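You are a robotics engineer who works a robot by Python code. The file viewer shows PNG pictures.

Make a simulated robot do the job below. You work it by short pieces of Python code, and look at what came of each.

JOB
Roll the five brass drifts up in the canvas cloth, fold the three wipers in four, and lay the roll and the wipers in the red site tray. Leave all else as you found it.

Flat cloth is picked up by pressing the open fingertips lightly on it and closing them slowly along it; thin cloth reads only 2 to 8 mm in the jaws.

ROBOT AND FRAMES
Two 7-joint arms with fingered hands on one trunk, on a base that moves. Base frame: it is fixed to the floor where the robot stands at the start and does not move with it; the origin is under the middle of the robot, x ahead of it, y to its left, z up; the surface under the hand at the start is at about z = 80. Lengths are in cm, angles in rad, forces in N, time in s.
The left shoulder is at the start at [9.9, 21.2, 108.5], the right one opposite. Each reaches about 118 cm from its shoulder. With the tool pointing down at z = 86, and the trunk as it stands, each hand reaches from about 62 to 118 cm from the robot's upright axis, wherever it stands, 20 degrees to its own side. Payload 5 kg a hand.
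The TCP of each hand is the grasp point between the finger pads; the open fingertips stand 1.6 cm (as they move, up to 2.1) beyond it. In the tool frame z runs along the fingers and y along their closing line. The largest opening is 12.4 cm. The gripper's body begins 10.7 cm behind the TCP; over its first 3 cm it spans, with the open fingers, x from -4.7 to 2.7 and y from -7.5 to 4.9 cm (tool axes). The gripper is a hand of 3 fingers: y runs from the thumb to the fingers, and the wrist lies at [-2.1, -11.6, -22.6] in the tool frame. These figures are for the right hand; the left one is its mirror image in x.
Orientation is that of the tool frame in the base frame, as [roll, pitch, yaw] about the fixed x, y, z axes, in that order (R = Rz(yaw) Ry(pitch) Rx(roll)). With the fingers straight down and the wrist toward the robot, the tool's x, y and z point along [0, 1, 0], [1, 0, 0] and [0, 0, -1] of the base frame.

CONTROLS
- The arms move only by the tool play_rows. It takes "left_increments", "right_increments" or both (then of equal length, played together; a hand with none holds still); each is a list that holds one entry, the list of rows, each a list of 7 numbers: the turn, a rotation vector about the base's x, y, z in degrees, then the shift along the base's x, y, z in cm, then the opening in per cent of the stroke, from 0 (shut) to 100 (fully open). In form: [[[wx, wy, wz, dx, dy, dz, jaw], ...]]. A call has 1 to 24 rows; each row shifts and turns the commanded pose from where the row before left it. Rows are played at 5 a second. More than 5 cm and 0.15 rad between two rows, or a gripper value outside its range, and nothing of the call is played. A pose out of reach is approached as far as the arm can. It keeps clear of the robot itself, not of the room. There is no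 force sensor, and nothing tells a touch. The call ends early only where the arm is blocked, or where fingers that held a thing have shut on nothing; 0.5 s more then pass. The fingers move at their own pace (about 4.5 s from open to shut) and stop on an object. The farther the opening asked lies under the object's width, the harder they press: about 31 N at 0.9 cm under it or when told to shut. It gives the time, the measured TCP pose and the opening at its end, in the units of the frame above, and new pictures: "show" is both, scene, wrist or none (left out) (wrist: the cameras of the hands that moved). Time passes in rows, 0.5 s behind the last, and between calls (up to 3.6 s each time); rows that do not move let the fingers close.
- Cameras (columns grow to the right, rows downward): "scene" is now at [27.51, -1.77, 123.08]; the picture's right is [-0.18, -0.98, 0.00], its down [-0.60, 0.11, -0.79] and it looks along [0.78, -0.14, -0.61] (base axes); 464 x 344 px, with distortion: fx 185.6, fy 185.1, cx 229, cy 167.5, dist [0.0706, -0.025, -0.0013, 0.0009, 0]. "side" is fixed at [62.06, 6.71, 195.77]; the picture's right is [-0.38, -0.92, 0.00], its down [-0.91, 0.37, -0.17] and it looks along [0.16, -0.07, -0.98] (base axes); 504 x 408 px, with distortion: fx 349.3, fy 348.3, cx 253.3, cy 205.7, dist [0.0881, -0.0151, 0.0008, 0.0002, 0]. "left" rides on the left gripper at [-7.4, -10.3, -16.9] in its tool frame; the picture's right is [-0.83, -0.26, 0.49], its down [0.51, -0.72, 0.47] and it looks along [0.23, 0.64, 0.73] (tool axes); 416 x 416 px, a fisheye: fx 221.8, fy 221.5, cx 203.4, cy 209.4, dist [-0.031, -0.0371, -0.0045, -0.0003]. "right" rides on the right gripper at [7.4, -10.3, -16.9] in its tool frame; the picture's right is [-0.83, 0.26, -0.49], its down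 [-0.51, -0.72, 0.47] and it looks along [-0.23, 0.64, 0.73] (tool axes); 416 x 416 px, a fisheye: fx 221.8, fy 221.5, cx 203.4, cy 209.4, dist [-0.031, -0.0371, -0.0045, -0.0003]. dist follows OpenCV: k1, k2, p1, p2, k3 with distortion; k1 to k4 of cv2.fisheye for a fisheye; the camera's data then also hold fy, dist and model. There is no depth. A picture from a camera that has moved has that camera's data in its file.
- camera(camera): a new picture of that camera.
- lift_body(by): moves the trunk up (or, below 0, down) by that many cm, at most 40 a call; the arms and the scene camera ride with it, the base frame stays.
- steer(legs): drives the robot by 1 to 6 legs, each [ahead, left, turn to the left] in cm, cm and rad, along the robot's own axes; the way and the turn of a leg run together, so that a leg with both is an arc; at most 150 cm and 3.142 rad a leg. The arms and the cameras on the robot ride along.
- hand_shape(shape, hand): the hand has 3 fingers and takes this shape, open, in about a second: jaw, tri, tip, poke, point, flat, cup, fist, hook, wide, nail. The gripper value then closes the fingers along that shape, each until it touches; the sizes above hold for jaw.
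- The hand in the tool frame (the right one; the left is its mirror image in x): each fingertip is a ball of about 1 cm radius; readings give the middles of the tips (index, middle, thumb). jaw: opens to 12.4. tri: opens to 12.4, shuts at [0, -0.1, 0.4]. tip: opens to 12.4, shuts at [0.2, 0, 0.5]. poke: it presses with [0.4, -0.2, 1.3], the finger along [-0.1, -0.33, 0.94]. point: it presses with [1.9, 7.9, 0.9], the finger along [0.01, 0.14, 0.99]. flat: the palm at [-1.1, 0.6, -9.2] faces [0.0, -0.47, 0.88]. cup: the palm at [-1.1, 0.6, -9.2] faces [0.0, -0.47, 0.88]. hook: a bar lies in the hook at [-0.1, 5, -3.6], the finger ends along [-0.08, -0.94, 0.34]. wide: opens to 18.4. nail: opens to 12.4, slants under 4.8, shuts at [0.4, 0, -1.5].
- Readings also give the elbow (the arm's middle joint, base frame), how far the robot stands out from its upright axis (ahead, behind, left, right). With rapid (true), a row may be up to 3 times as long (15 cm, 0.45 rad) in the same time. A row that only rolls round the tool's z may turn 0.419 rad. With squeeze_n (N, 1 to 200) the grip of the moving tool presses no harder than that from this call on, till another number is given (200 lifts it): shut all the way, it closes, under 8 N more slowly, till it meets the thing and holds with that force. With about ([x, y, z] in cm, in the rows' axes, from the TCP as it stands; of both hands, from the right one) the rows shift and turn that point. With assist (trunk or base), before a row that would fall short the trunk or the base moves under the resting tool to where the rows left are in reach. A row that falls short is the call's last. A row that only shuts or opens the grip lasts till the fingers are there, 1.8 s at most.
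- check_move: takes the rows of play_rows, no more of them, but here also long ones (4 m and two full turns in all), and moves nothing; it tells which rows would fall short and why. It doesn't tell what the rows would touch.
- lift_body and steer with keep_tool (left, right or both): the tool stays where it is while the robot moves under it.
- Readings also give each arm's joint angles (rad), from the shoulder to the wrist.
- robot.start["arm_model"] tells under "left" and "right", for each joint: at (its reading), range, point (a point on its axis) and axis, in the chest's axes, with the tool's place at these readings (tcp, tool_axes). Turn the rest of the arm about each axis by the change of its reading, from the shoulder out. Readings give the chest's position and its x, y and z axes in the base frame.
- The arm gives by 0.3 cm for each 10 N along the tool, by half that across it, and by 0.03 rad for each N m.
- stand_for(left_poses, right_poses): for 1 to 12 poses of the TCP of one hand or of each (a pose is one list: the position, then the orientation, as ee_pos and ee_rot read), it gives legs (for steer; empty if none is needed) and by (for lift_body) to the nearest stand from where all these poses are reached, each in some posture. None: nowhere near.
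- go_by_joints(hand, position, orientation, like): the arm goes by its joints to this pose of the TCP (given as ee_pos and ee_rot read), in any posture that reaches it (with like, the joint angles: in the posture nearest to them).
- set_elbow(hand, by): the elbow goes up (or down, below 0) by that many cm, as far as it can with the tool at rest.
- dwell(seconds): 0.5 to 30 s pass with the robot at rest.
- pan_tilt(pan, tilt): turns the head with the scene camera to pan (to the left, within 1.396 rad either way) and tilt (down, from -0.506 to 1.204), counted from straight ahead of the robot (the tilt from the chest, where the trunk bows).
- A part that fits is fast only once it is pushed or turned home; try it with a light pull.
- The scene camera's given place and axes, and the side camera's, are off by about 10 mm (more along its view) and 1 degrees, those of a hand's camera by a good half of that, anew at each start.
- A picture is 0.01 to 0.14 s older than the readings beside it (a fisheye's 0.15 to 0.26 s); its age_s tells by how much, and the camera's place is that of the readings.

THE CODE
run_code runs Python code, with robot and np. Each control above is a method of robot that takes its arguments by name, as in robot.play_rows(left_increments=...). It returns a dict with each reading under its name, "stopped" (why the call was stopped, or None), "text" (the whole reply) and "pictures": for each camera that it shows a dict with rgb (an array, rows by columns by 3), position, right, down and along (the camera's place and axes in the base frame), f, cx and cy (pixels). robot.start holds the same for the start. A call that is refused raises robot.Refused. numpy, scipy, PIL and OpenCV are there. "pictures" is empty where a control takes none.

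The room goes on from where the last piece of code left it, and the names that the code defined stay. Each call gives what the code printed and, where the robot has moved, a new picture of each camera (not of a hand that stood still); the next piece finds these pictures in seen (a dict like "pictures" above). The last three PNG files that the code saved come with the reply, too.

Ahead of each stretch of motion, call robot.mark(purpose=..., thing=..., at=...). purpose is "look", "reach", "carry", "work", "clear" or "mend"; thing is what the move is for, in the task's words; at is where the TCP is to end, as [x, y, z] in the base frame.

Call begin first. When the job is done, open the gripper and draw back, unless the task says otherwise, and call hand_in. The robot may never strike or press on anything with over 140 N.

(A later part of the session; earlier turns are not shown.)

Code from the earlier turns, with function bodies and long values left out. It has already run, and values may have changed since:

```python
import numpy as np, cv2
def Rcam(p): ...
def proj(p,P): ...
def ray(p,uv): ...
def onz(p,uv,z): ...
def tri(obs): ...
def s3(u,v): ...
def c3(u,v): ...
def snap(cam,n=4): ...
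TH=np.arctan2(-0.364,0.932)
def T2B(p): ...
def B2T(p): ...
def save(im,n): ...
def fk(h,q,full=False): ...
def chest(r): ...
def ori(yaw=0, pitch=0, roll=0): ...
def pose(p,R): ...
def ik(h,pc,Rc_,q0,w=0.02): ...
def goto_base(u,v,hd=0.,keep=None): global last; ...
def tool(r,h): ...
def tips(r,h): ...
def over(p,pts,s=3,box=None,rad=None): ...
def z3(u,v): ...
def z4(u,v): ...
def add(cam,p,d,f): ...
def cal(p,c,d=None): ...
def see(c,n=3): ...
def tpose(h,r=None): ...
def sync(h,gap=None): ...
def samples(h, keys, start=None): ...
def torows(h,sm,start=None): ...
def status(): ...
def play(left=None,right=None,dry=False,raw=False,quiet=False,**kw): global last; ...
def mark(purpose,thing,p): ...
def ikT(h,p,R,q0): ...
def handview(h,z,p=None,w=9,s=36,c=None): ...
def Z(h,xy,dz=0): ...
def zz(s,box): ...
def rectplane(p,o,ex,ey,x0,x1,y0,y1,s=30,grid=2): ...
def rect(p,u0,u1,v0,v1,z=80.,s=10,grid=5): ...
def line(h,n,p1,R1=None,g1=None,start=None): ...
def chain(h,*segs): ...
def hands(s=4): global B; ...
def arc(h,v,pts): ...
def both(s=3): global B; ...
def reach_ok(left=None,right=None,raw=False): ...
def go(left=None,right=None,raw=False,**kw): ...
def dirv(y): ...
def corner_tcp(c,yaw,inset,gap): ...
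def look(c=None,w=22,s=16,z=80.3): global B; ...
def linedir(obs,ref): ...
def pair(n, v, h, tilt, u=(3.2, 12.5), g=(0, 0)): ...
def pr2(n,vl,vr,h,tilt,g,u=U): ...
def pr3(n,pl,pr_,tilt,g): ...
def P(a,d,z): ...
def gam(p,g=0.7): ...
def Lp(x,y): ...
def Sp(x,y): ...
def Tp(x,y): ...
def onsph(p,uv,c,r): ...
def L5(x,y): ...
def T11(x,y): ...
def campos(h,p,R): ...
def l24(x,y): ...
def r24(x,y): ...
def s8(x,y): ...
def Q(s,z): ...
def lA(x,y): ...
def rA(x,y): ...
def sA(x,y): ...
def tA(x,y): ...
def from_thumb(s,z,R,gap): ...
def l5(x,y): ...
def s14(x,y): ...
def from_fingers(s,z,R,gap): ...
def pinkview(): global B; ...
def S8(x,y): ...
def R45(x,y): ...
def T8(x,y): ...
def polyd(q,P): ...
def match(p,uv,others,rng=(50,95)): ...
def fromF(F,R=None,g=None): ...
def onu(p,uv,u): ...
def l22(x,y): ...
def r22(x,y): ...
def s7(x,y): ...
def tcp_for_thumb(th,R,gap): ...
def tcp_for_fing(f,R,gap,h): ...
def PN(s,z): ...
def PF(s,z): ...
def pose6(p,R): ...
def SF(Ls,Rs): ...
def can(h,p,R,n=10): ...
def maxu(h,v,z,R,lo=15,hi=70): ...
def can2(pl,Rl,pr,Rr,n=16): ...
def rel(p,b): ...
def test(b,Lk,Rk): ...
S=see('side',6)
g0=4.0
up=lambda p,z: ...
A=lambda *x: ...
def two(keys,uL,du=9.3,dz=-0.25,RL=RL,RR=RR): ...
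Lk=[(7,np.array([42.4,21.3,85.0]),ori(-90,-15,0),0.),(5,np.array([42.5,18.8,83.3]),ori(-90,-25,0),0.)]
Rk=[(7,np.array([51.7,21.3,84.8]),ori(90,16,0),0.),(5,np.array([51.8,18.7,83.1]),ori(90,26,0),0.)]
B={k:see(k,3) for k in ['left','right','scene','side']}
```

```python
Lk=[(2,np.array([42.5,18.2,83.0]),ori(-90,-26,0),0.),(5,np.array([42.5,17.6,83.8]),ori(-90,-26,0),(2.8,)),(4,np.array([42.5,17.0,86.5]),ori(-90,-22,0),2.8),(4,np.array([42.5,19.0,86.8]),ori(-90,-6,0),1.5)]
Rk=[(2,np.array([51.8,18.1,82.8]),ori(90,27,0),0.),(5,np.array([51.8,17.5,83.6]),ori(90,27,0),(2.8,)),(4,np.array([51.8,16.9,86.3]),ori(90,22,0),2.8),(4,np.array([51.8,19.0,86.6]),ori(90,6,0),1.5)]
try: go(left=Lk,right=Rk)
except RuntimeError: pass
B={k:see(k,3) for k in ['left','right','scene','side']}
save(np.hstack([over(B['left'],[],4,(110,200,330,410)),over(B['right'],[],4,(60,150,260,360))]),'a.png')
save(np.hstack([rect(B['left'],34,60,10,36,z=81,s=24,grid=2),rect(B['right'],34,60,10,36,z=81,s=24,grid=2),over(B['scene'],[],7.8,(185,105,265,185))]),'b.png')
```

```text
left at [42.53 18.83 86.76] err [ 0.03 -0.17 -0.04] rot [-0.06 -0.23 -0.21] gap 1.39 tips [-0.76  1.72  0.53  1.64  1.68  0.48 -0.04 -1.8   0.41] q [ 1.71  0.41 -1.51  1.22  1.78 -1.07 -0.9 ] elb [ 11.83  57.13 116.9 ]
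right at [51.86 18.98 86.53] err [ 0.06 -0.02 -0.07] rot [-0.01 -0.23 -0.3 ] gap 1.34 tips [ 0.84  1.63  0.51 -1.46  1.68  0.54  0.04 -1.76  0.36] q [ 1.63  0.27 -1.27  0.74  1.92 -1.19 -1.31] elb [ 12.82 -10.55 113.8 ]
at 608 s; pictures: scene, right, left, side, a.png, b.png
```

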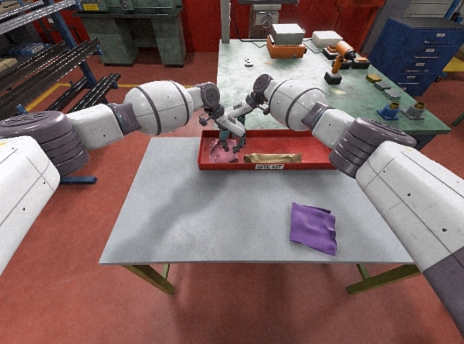

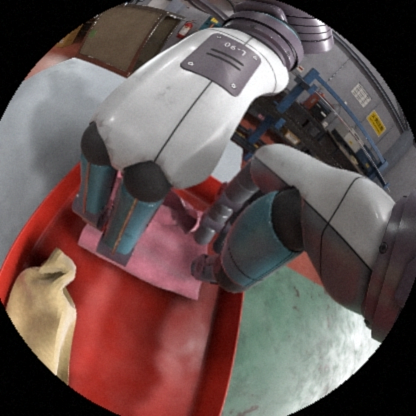

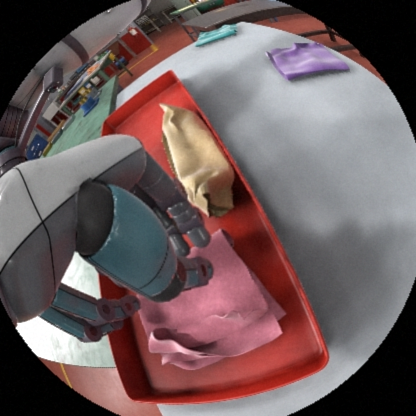

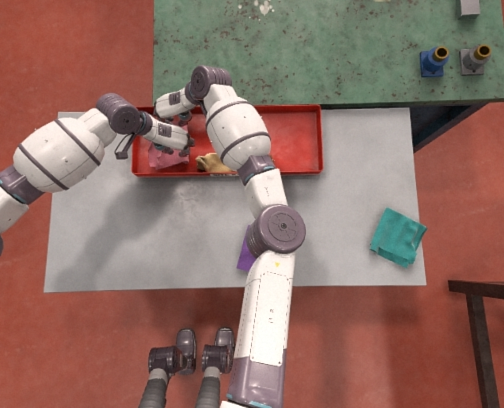

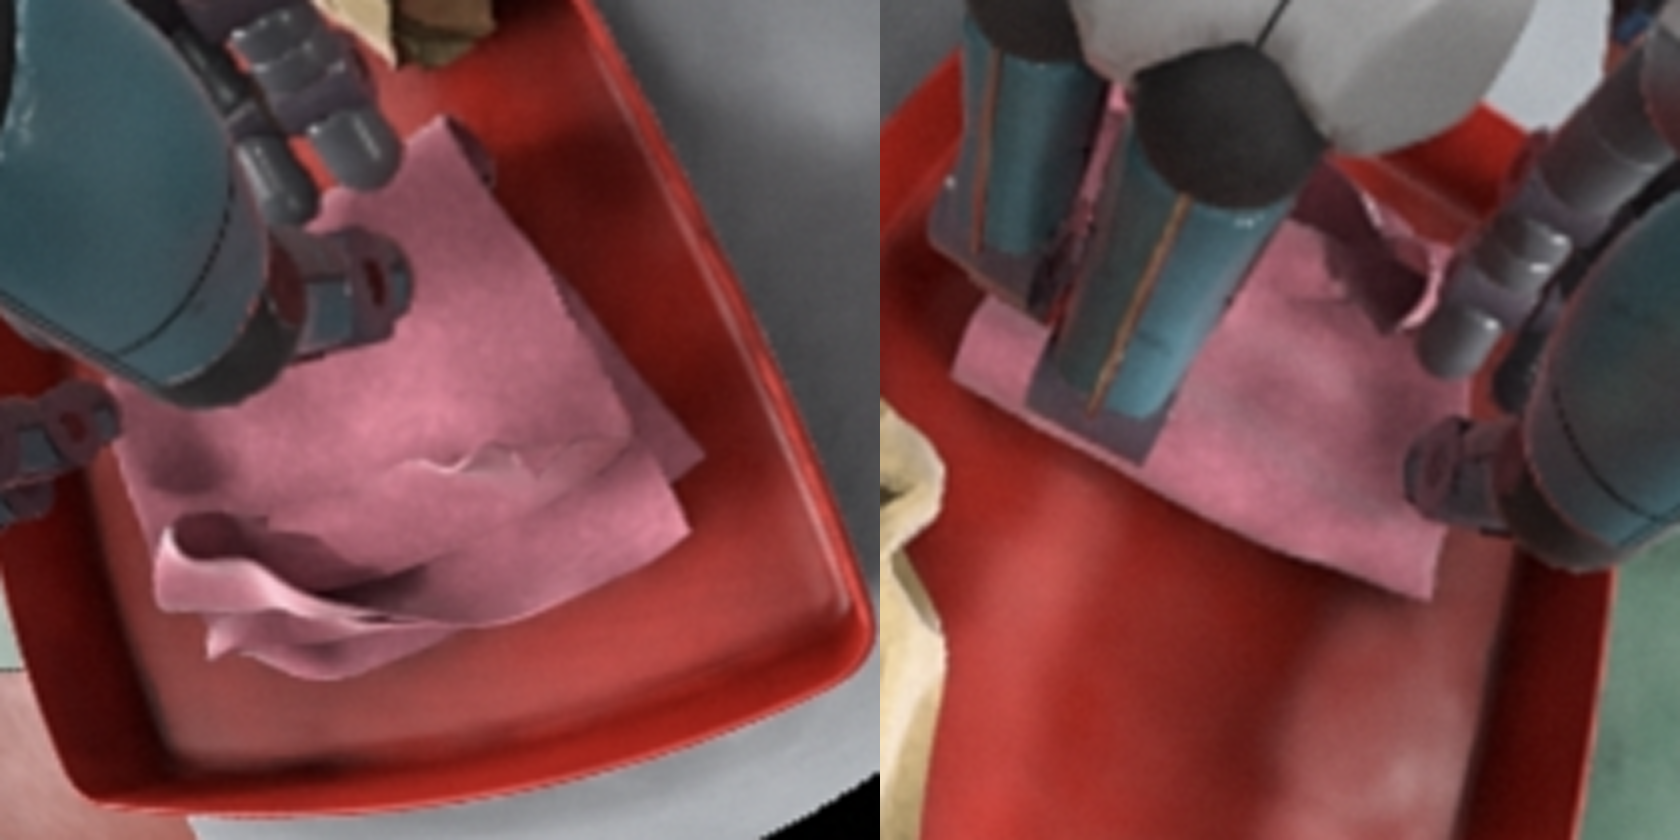

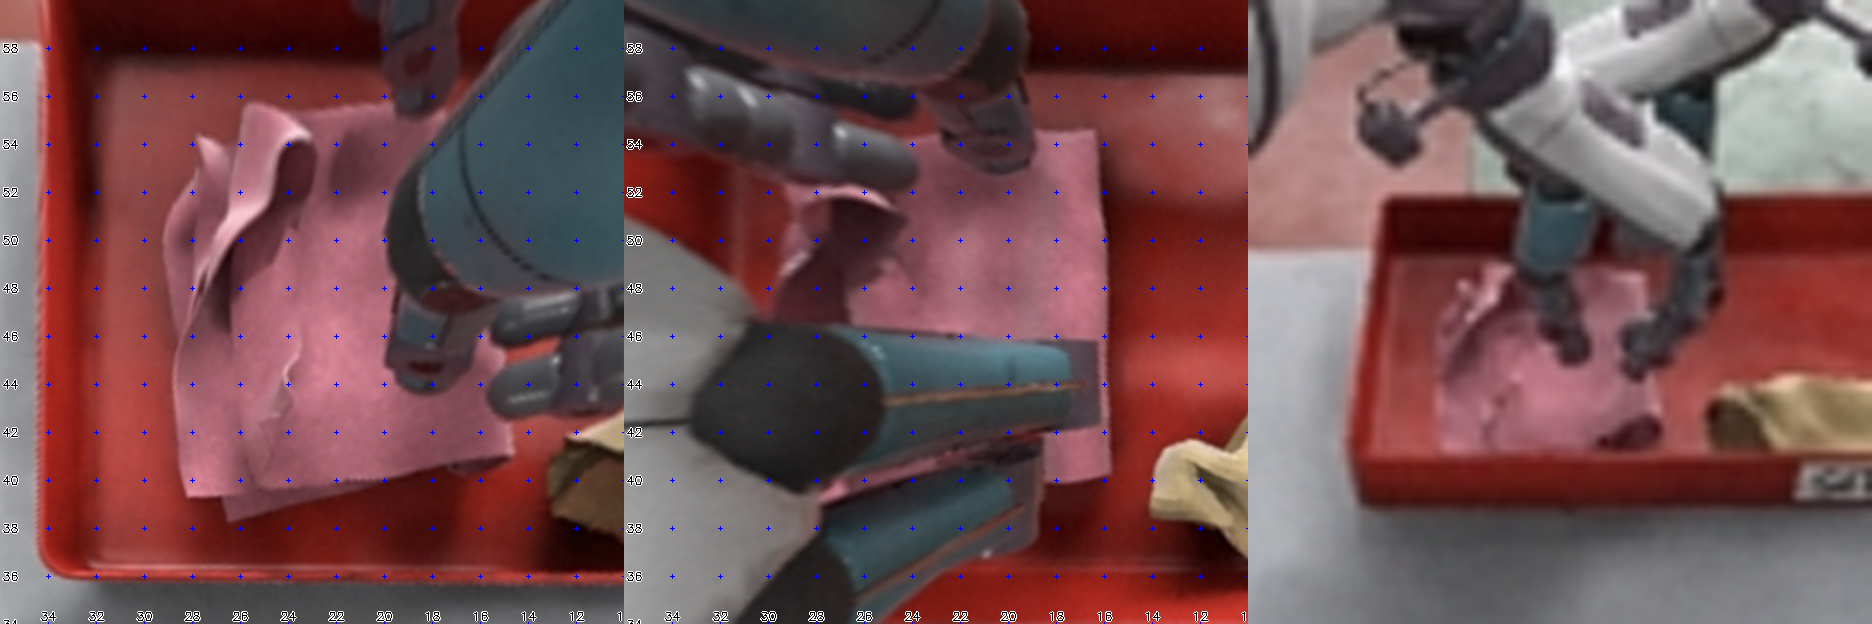

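```python
RLs=ori(-90,-3.5,0); RRs=ori(90,3.5,0)
sL=np.array([42.6,20.2,82.3]); sR=np.array([51.8,20.1,81.9])
mark('work','pink wiper',sL+np.array([0,4,0]))
try: go(left=[(7,sL,RLs,0.2),(1,)],right=[(7,sR,RRs,0.2),(1,)])
except RuntimeError: pass
```

```text
left at [42.6  19.95 82.58] err [ 0.   -0.25  0.28] rot [ 0.09 -0.11  0.02] gap 0.0 tips [-0.85  0.49  0.5   1.52  0.23  0.39  0.11 -0.44  0.31] q [ 1.64  0.42 -1.5   1.17  1.8  -1.02 -0.99] elb [ 10.97  57.43 114.3 ]
right at [51.79 20.1  81.93] err [-0.01 -0.    0.03] rot [ 0.09 -0.   -0.13] gap 0.0 tips [ 0.92  0.37  0.49 -1.64  0.13  0.34 -0.08 -0.45  0.25] q [ 1.6   0.2  -1.27  0.63  1.88 -1.18 -1.36] elb [ 12.9   -7.19 112.3 ]
at 610 s; pictures: scene, right, left, side
```

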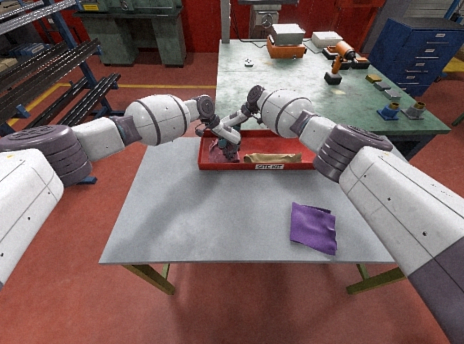

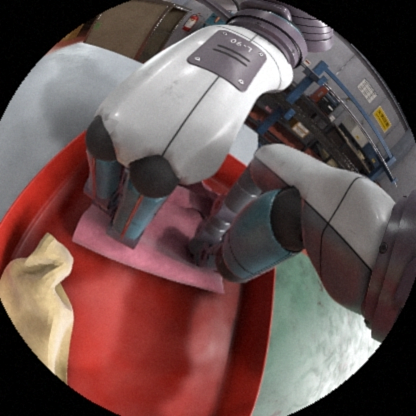

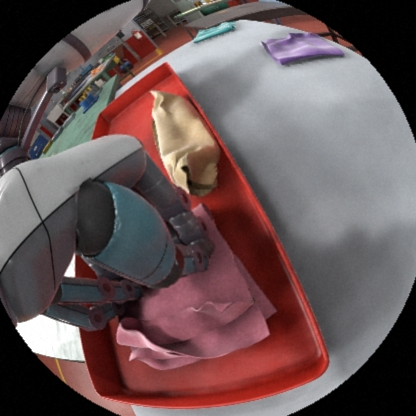

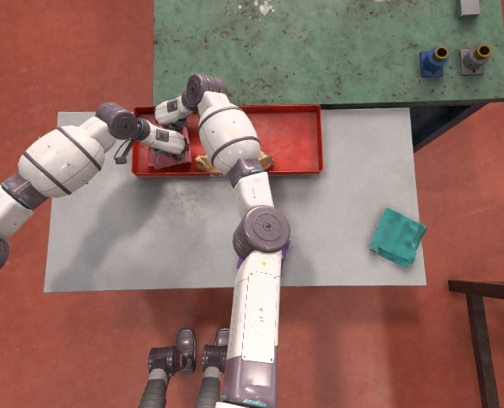

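```python
Lk=chain('left',(1,np.array([42.6,20.2,82.42]),RLs,0.2),(16,np.array([42.6,24.3,82.7]),RLs,8.3),(1,None,None,None))
Rk=chain('right',(1,np.array([51.8,20.1,81.75]),RRs,0.2),(16,np.array([51.8,24.1,82.05]),RRs,8.2),(1,None,None,None))
try: go(left=Lk,right=Rk,raw=True)
except RuntimeError: pass
B={k:see(k,3) for k in ['left','right']}
save(np.hstack([over(B['left'],[],4,(90,180,330,400)),over(B['right'],[],4,(50,140,260,360))]),'d.png')
```

```text
left at [42.46 24.1  82.85] err [-0.14 -0.2   0.15] rot [ 0.03 -0.11  0.02] gap 8.36 tips [-0.77  5.5   0.44  1.57  5.17  0.46 -0.02 -5.16  0.31] q [ 1.64  0.48 -1.49  1.2   1.82 -1.04 -1.02] elb [  9.77  60.41 114.51]
right at [51.83 24.05 82.18] err [ 0.03 -0.05  0.13] rot [-0.2  0.  -0.3] gap 8.45 tips [ 0.77  5.05  0.51 -1.61  4.93  0.46  0.06 -5.61  0.31] q [ 1.62  0.14 -1.31  0.59  1.9  -1.15 -1.34] elb [ 13.47  -4.3  112.9 ]
at 614 s; pictures: scene, right, left, side, d.png
```

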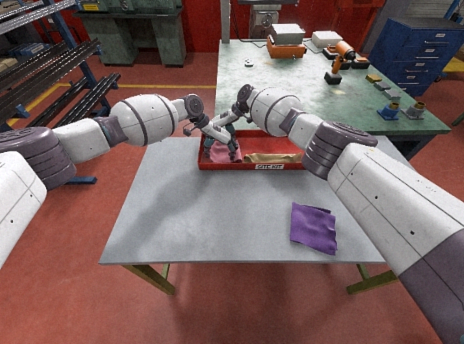

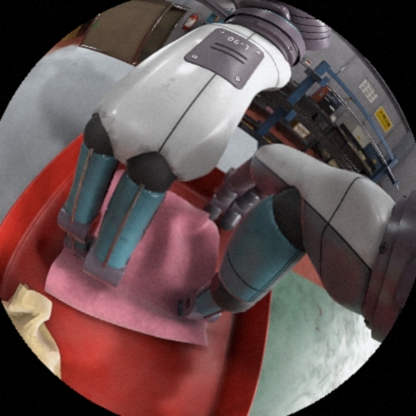

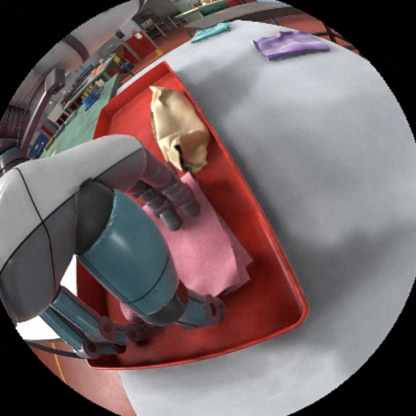

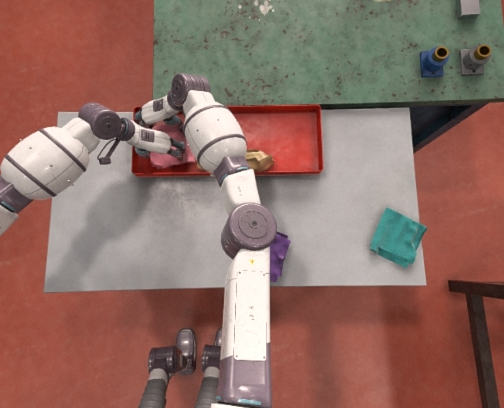

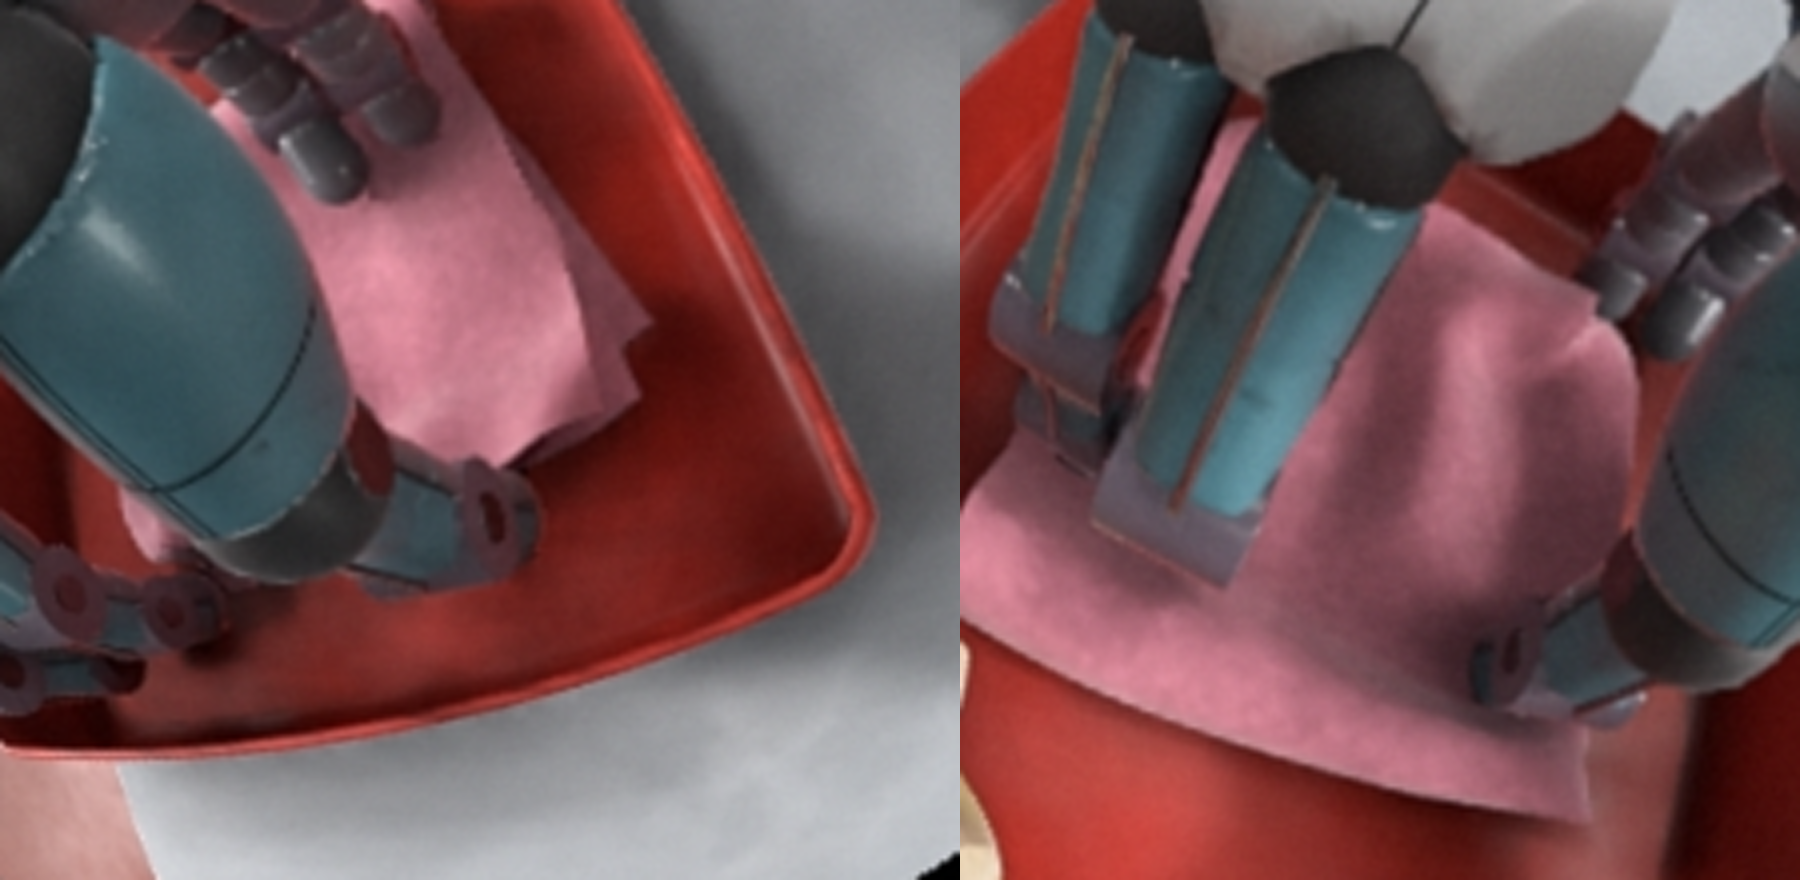

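```python
mark('clear','pink wiper',(42.6,24,91))
try: go(left=[(7,np.array([42.6,24.0,91.]),ori(-90,-2,0),8.4)],right=[(7,np.array([51.8,23.8,91.]),ori(90,2,0),8.5)])
except RuntimeError: pass
B={k:see(k,3) for k in ['left','right','side','scene']}
save(np.hstack([over(B['left'],[],4,(110,190,330,400)),over(B['right'],[],4,(50,170,260,380))]),'a.png')
save(np.hstack([rect(B['left'],34,60,10,36,z=81,s=24,grid=2),rect(B['right'],34,60,10,36,z=81,s=24,grid=2),rect(S,-2,24,-22,4,z=80.8,s=24,grid=2)]),'b.png')
```

```text
left at [42.51 23.87 90.96] err [-0.09 -0.13 -0.04] rot [ 0.38 -0.29  0.02] gap 8.27 tips [-0.82  5.12  0.54  1.57  5.17  0.46  0.03 -5.31  0.33] q [ 1.72  0.52 -1.46  1.28  1.85 -1.1  -0.95] elb [ 10.11  62.03 118.09]
right at [51.83 23.76 90.95] err [ 0.03 -0.04 -0.05] rot [-0.02 -0.23 -0.19] gap 8.54 tips [ 0.86  5.2   0.54 -1.62  5.23  0.49  0.04 -5.33  0.37] q [ 1.71  0.22 -1.34  0.77  1.89 -1.19 -1.18] elb [ 14.22  -8.09 117.01]
at 616 s; pictures: scene, right, left, side, a.png, b.png
```

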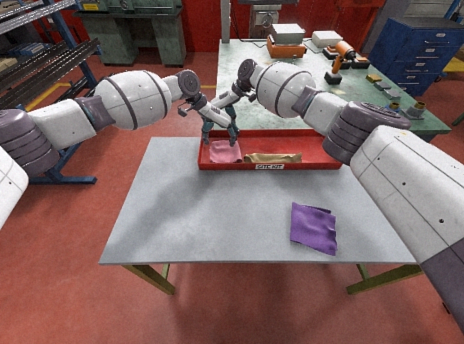

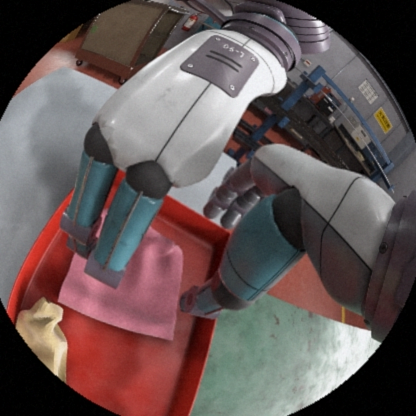

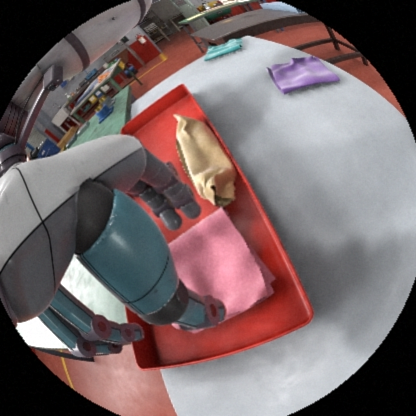

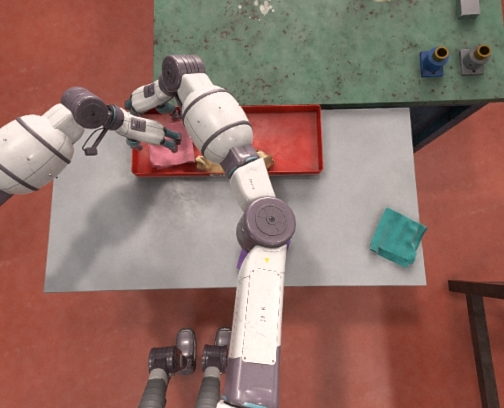

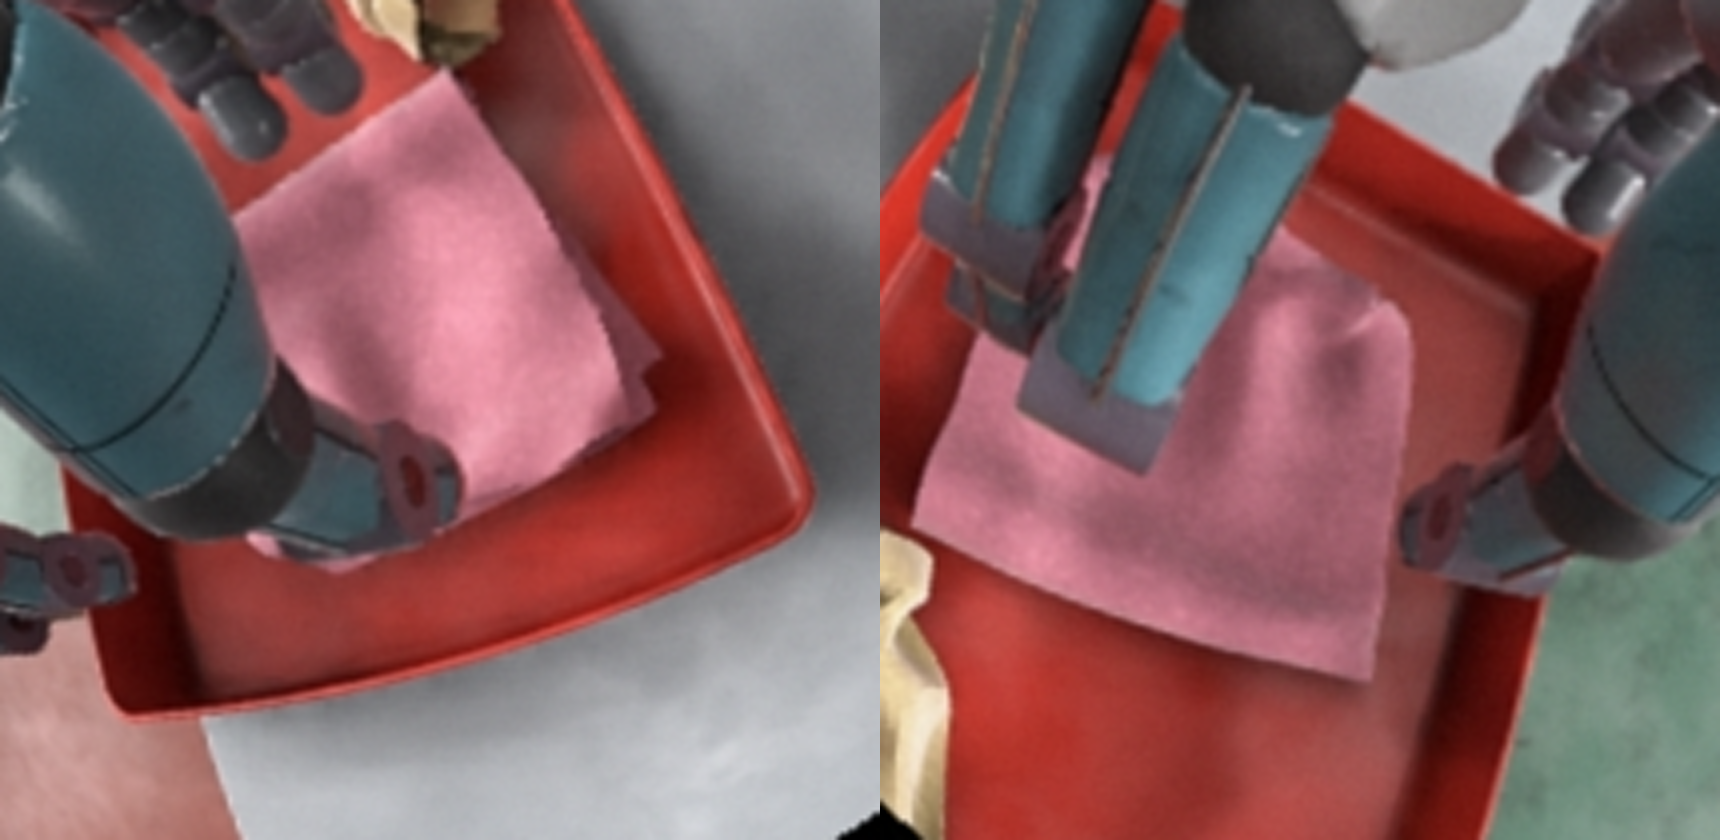

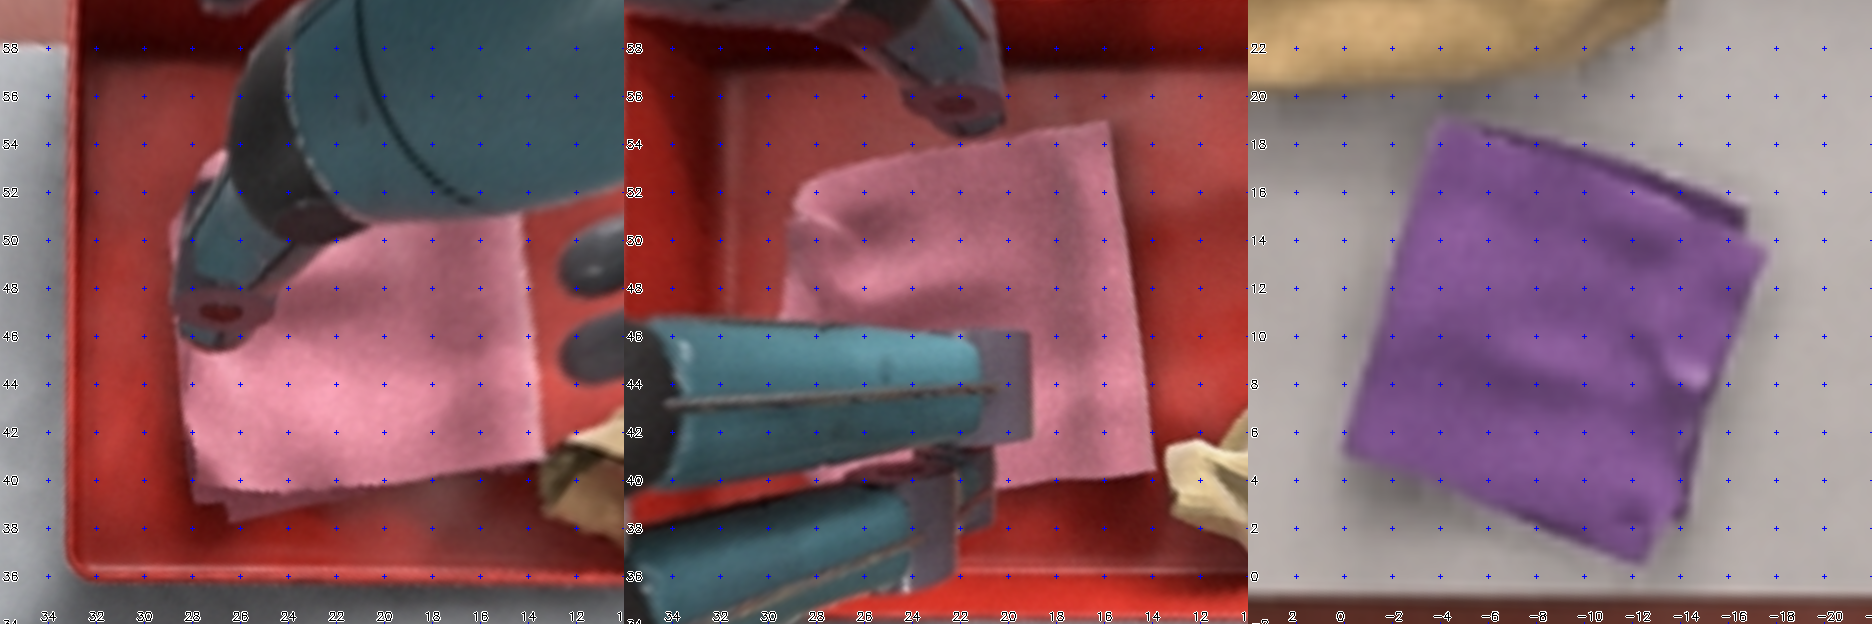

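```python
mark('reach','purple wiper',(7.3,-2.9,82))
r=goto_base(-34.5,-3,0.);print(r['stopped'],B2T([r['robot x, y, heading'][0],r['robot x, y, heading'][1],0]),r['robot x, y, heading'][2]-TH)
sync('left',8.4);sync('right',8.5);status()
RL=ori(-104.8,4,0);RR=ori(75.2,-1,0)
pL=np.array([7.26,-2.85,81.6]);pR=np.array([15.96,-5.15,81.3])
Lk=[(12,np.array([12,-2.2,90.]),ori(-102,3,0),g0),(6,up(pL,84.6),RL,g0)]
Rk=[(12,np.array([21,-4.2,89.8]),ori(78,0,0),g0),(6,up(pR,84.3),RR,g0)]
print(reach_ok(left=Lk,right=Rk));play(left=Lk,right=Rk,dry=True);
```

```text
None [-34.4   -2.88   0.  ] 0.006340263166026816
left at [45.89  0.57 90.96] err [0. 0. 0.] rot [0. 0. 0.] gap 8.27 tips [-0.82  5.12  0.54  1.57  5.17  0.46  0.03 -5.31  0.33] q [ 1.72  0.53 -1.46  1.28  1.85 -1.1  -0.96] elb [ 13.48  38.85 117.99]
right at [55.23  0.5  90.97] err [0. 0. 0.] rot [0. 0. 0.] gap 8.54 tips [ 0.86  5.2   0.54 -1.62  5.23  0.49  0.04 -5.33  0.37] q [ 1.71  0.22 -1.34  0.77  1.89 -1.19 -1.18] elb [ 17.57 -31.25 117.  ]
True
left 18 rows, max step 3.98 0.019
right 18 rows, max step 4.03 0.017
every row is in reach
left fingertips at the last pose, as now bent (base frame): [[60.6, 5.1, 84.5], [62.6, 3.8, 84.6], [67.4, 13.1, 83.9]]
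right fingertips at the last pose, as now bent (base frame): [[73.9, 8.2, 83.7], [75.9, 6.8, 83.7], [68.4, -0.8, 84.0]]
at 619 s; pictures: scene, right, left, side
```

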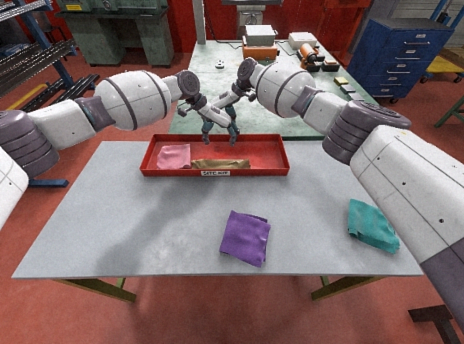

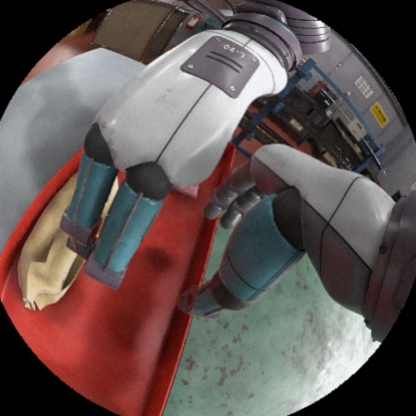

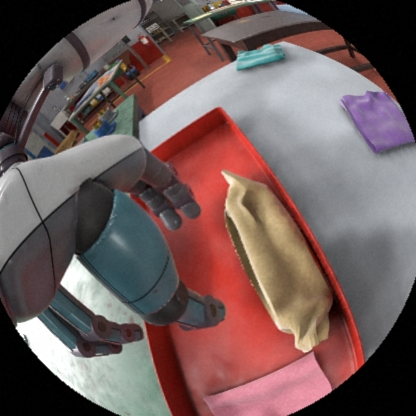

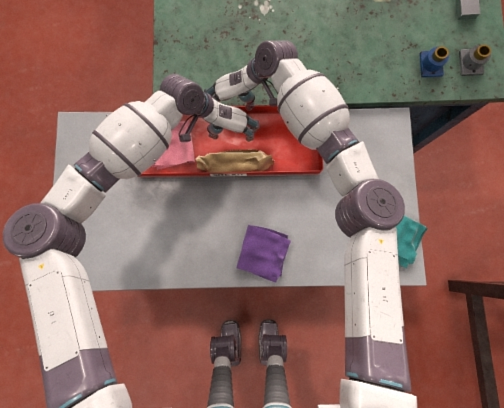

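```python
TB={k:see(k,3) for k in ['left','right']}
save(np.vstack([rect(TB['left'],34,62,-32,20,z=80.4,s=20,grid=2),rect(TB['right'],34,62,-32,20,z=80.4,s=20,grid=2)]),'d.png')
go(left=Lk,right=Rk)
B={k:see(k) for k in ['left','right']}
save(np.hstack([handview('left',80.8,B['left']),handview('right',80.8,B['right'])]),'e.png')
```

```text
left at [ 7.25 -2.77 84.61] err [-0.01  0.08  0.01] rot [ 0.26 -0.19  0.21] gap 4.14 tips [-0.85  3.    0.52  1.63  2.99  0.45  0.   -3.01  0.29] q [ 1.51  0.85 -1.61  2.22  1.47 -0.82 -0.59] elb [  2.01  51.78 113.28]
right at [16.   -5.08 84.34] err [0.04 0.07 0.04] rot [-0.15 -0.08  0.  ] gap 4.07 tips [ 0.76  2.97  0.47 -1.59  2.98  0.47 -0.07 -3.1   0.33] q [ 1.51  0.86 -1.57  2.17  1.1  -0.84  0.04] elb [  2.13 -58.23 113.51]
at 623 s; pictures: scene, right, left, side, d.png, e.png
```

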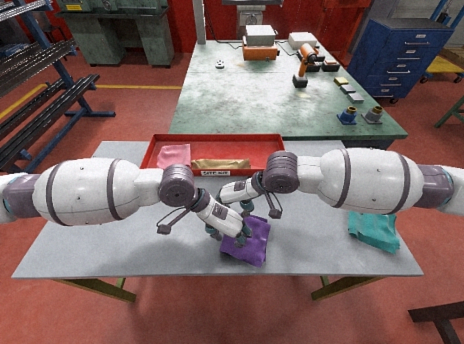

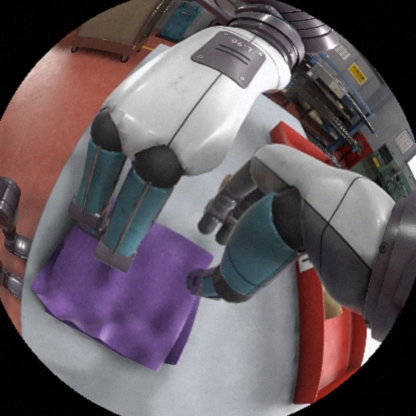

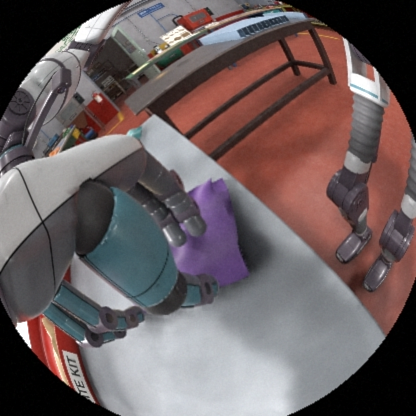

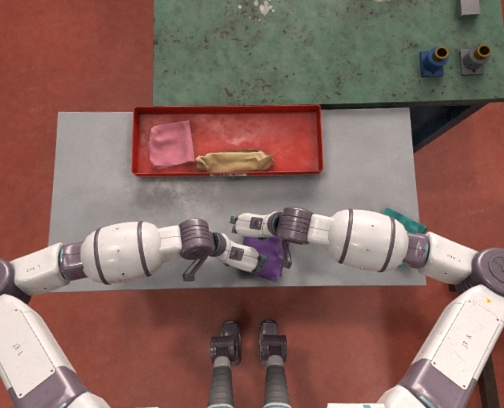

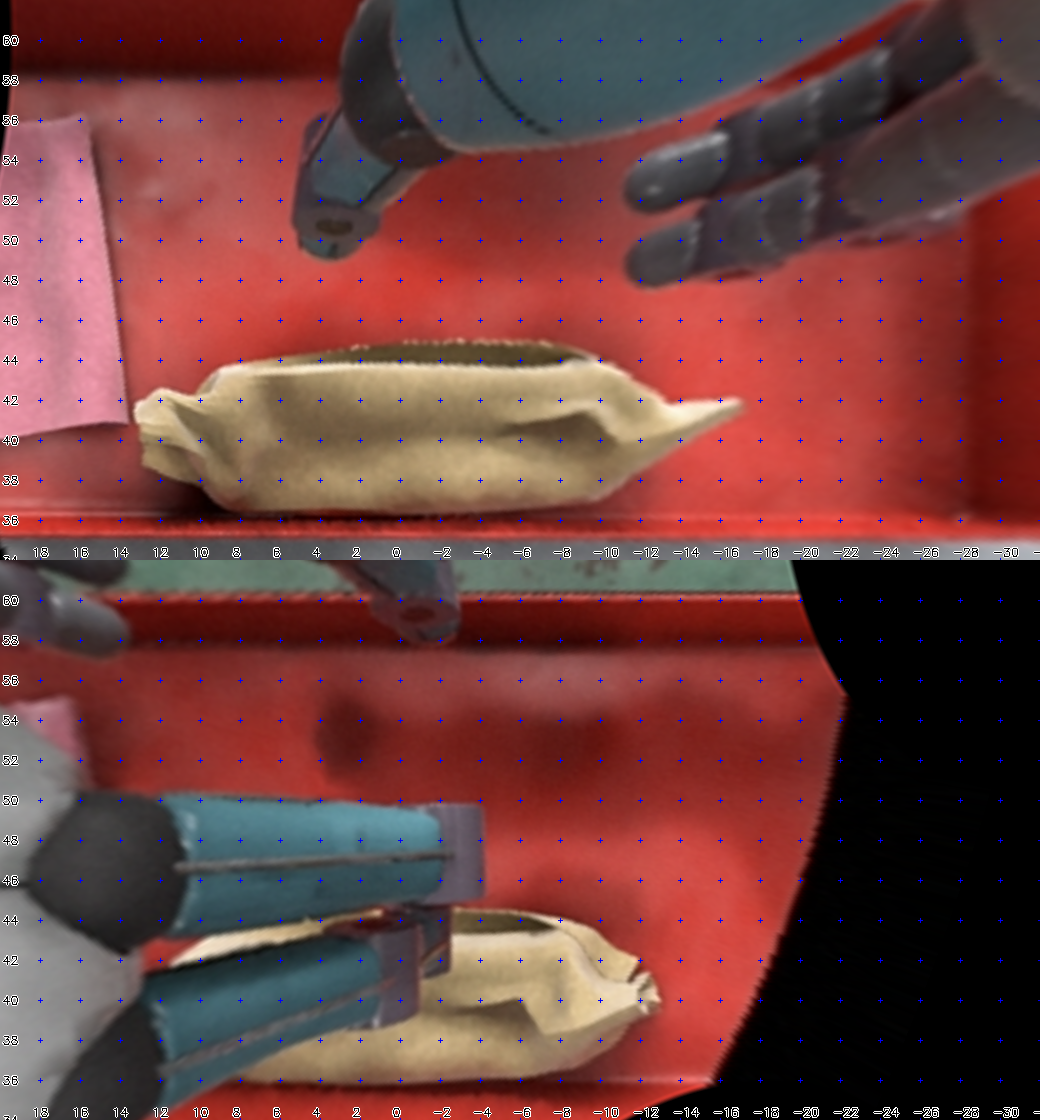

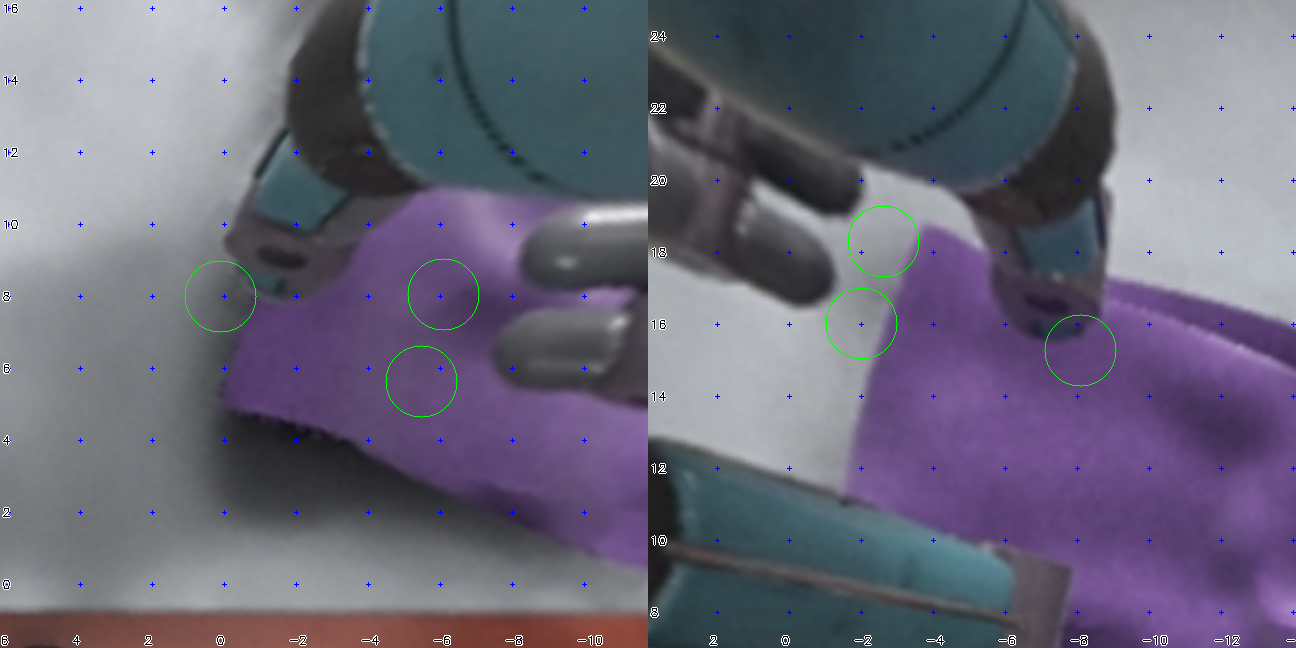

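```python
pL=np.array([7.0,-2.8,81.65]);pR=np.array([15.6,-5.05,81.4])
go(left=[(5,pL,RL,g0),(1,)],right=[(5,pR,RR,g0),(1,)])
hands()
```

```text
left at [ 7.07 -2.78 81.92] err [0.07 0.02 0.27] rot [ 0.4  -0.34  0.27] gap 4.16 tips [-0.85  3.    0.52  1.63  2.99  0.45  0.   -3.01  0.29] q [ 1.49  0.84 -1.65  2.19  1.44 -0.79 -0.61] elb [  1.92  51.43 112.29]
right at [15.63 -5.03 81.63] err [0.03 0.02 0.23] rot [-0.22 -0.12  0.  ] gap 4.11 tips [ 0.76  2.97  0.47 -1.59  2.98  0.47 -0.09 -3.05  0.34] q [ 1.48  0.85 -1.59  2.15  1.06 -0.8   0.04] elb [  1.89 -57.87 112.4 ]
at 624 s; pictures: scene, right, left, side, a.png
```

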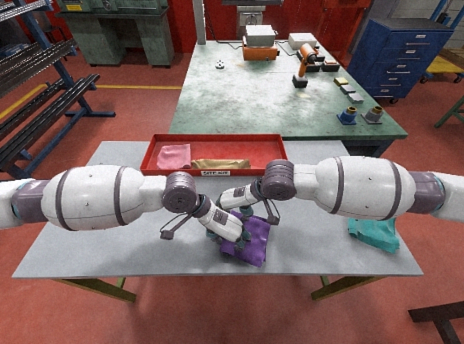

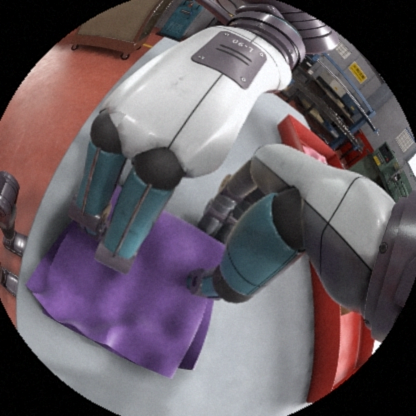

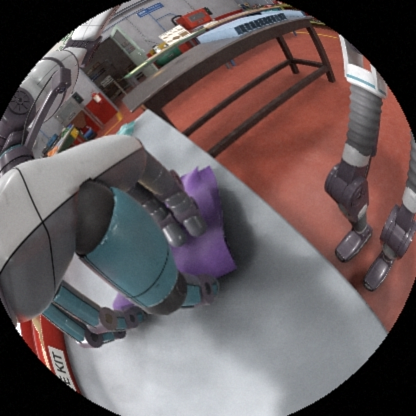

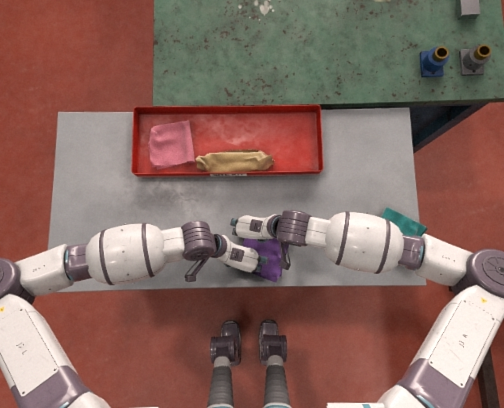

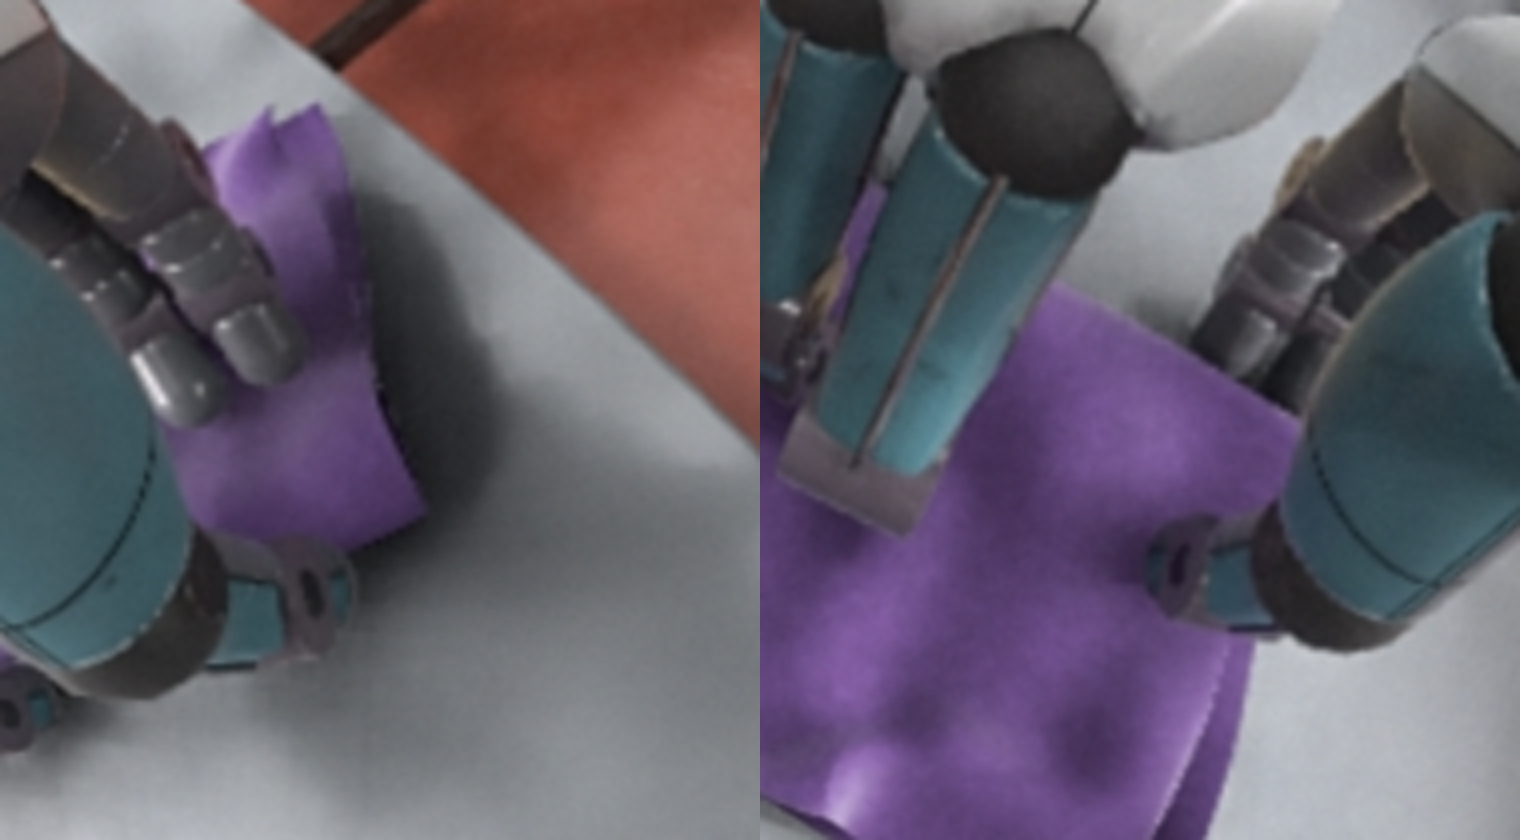

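```python
mark('carry','purple wiper',(50,5,83))
e=-np.array([0.255,0.967,0])
pL=np.array([7.0,-2.8,81.58]);pR=np.array([15.6,-5.05,81.3])
Lk=chain('left',(9,pL+e*g0/2,RL,0.),(3,None,None,0.))
Rk=chain('right',(9,pR+e*g0/2,RR,0.),(3,None,None,0.))
go(left=Lk,right=Rk,raw=True,squeeze_n=200)
hands()
```

```text
left at [ 6.5  -4.71 81.86] err [0.01 0.03 0.28] rot [ 0.09 -0.14  0.27] gap 0.68 tips [-0.8   1.43  0.53  1.57  1.16  0.33 -0.23 -0.59  0.11] q [ 1.48  0.81 -1.64  2.19  1.4  -0.79 -0.56] elb [  2.88  50.08 111.4 ]
right at [15.   -6.81 81.55] err [-0.09  0.17  0.25] rot [0.02 0.11 0.12] gap 1.1 tips [ 0.81  1.58  0.43 -1.59  1.37  0.45  0.35 -0.69  0.01] q [ 1.48  0.89 -1.59  2.17  1.08 -0.79  0.  ] elb [  0.44 -59.42 112.89]
at 627 s; pictures: scene, right, left, side, a.png
```

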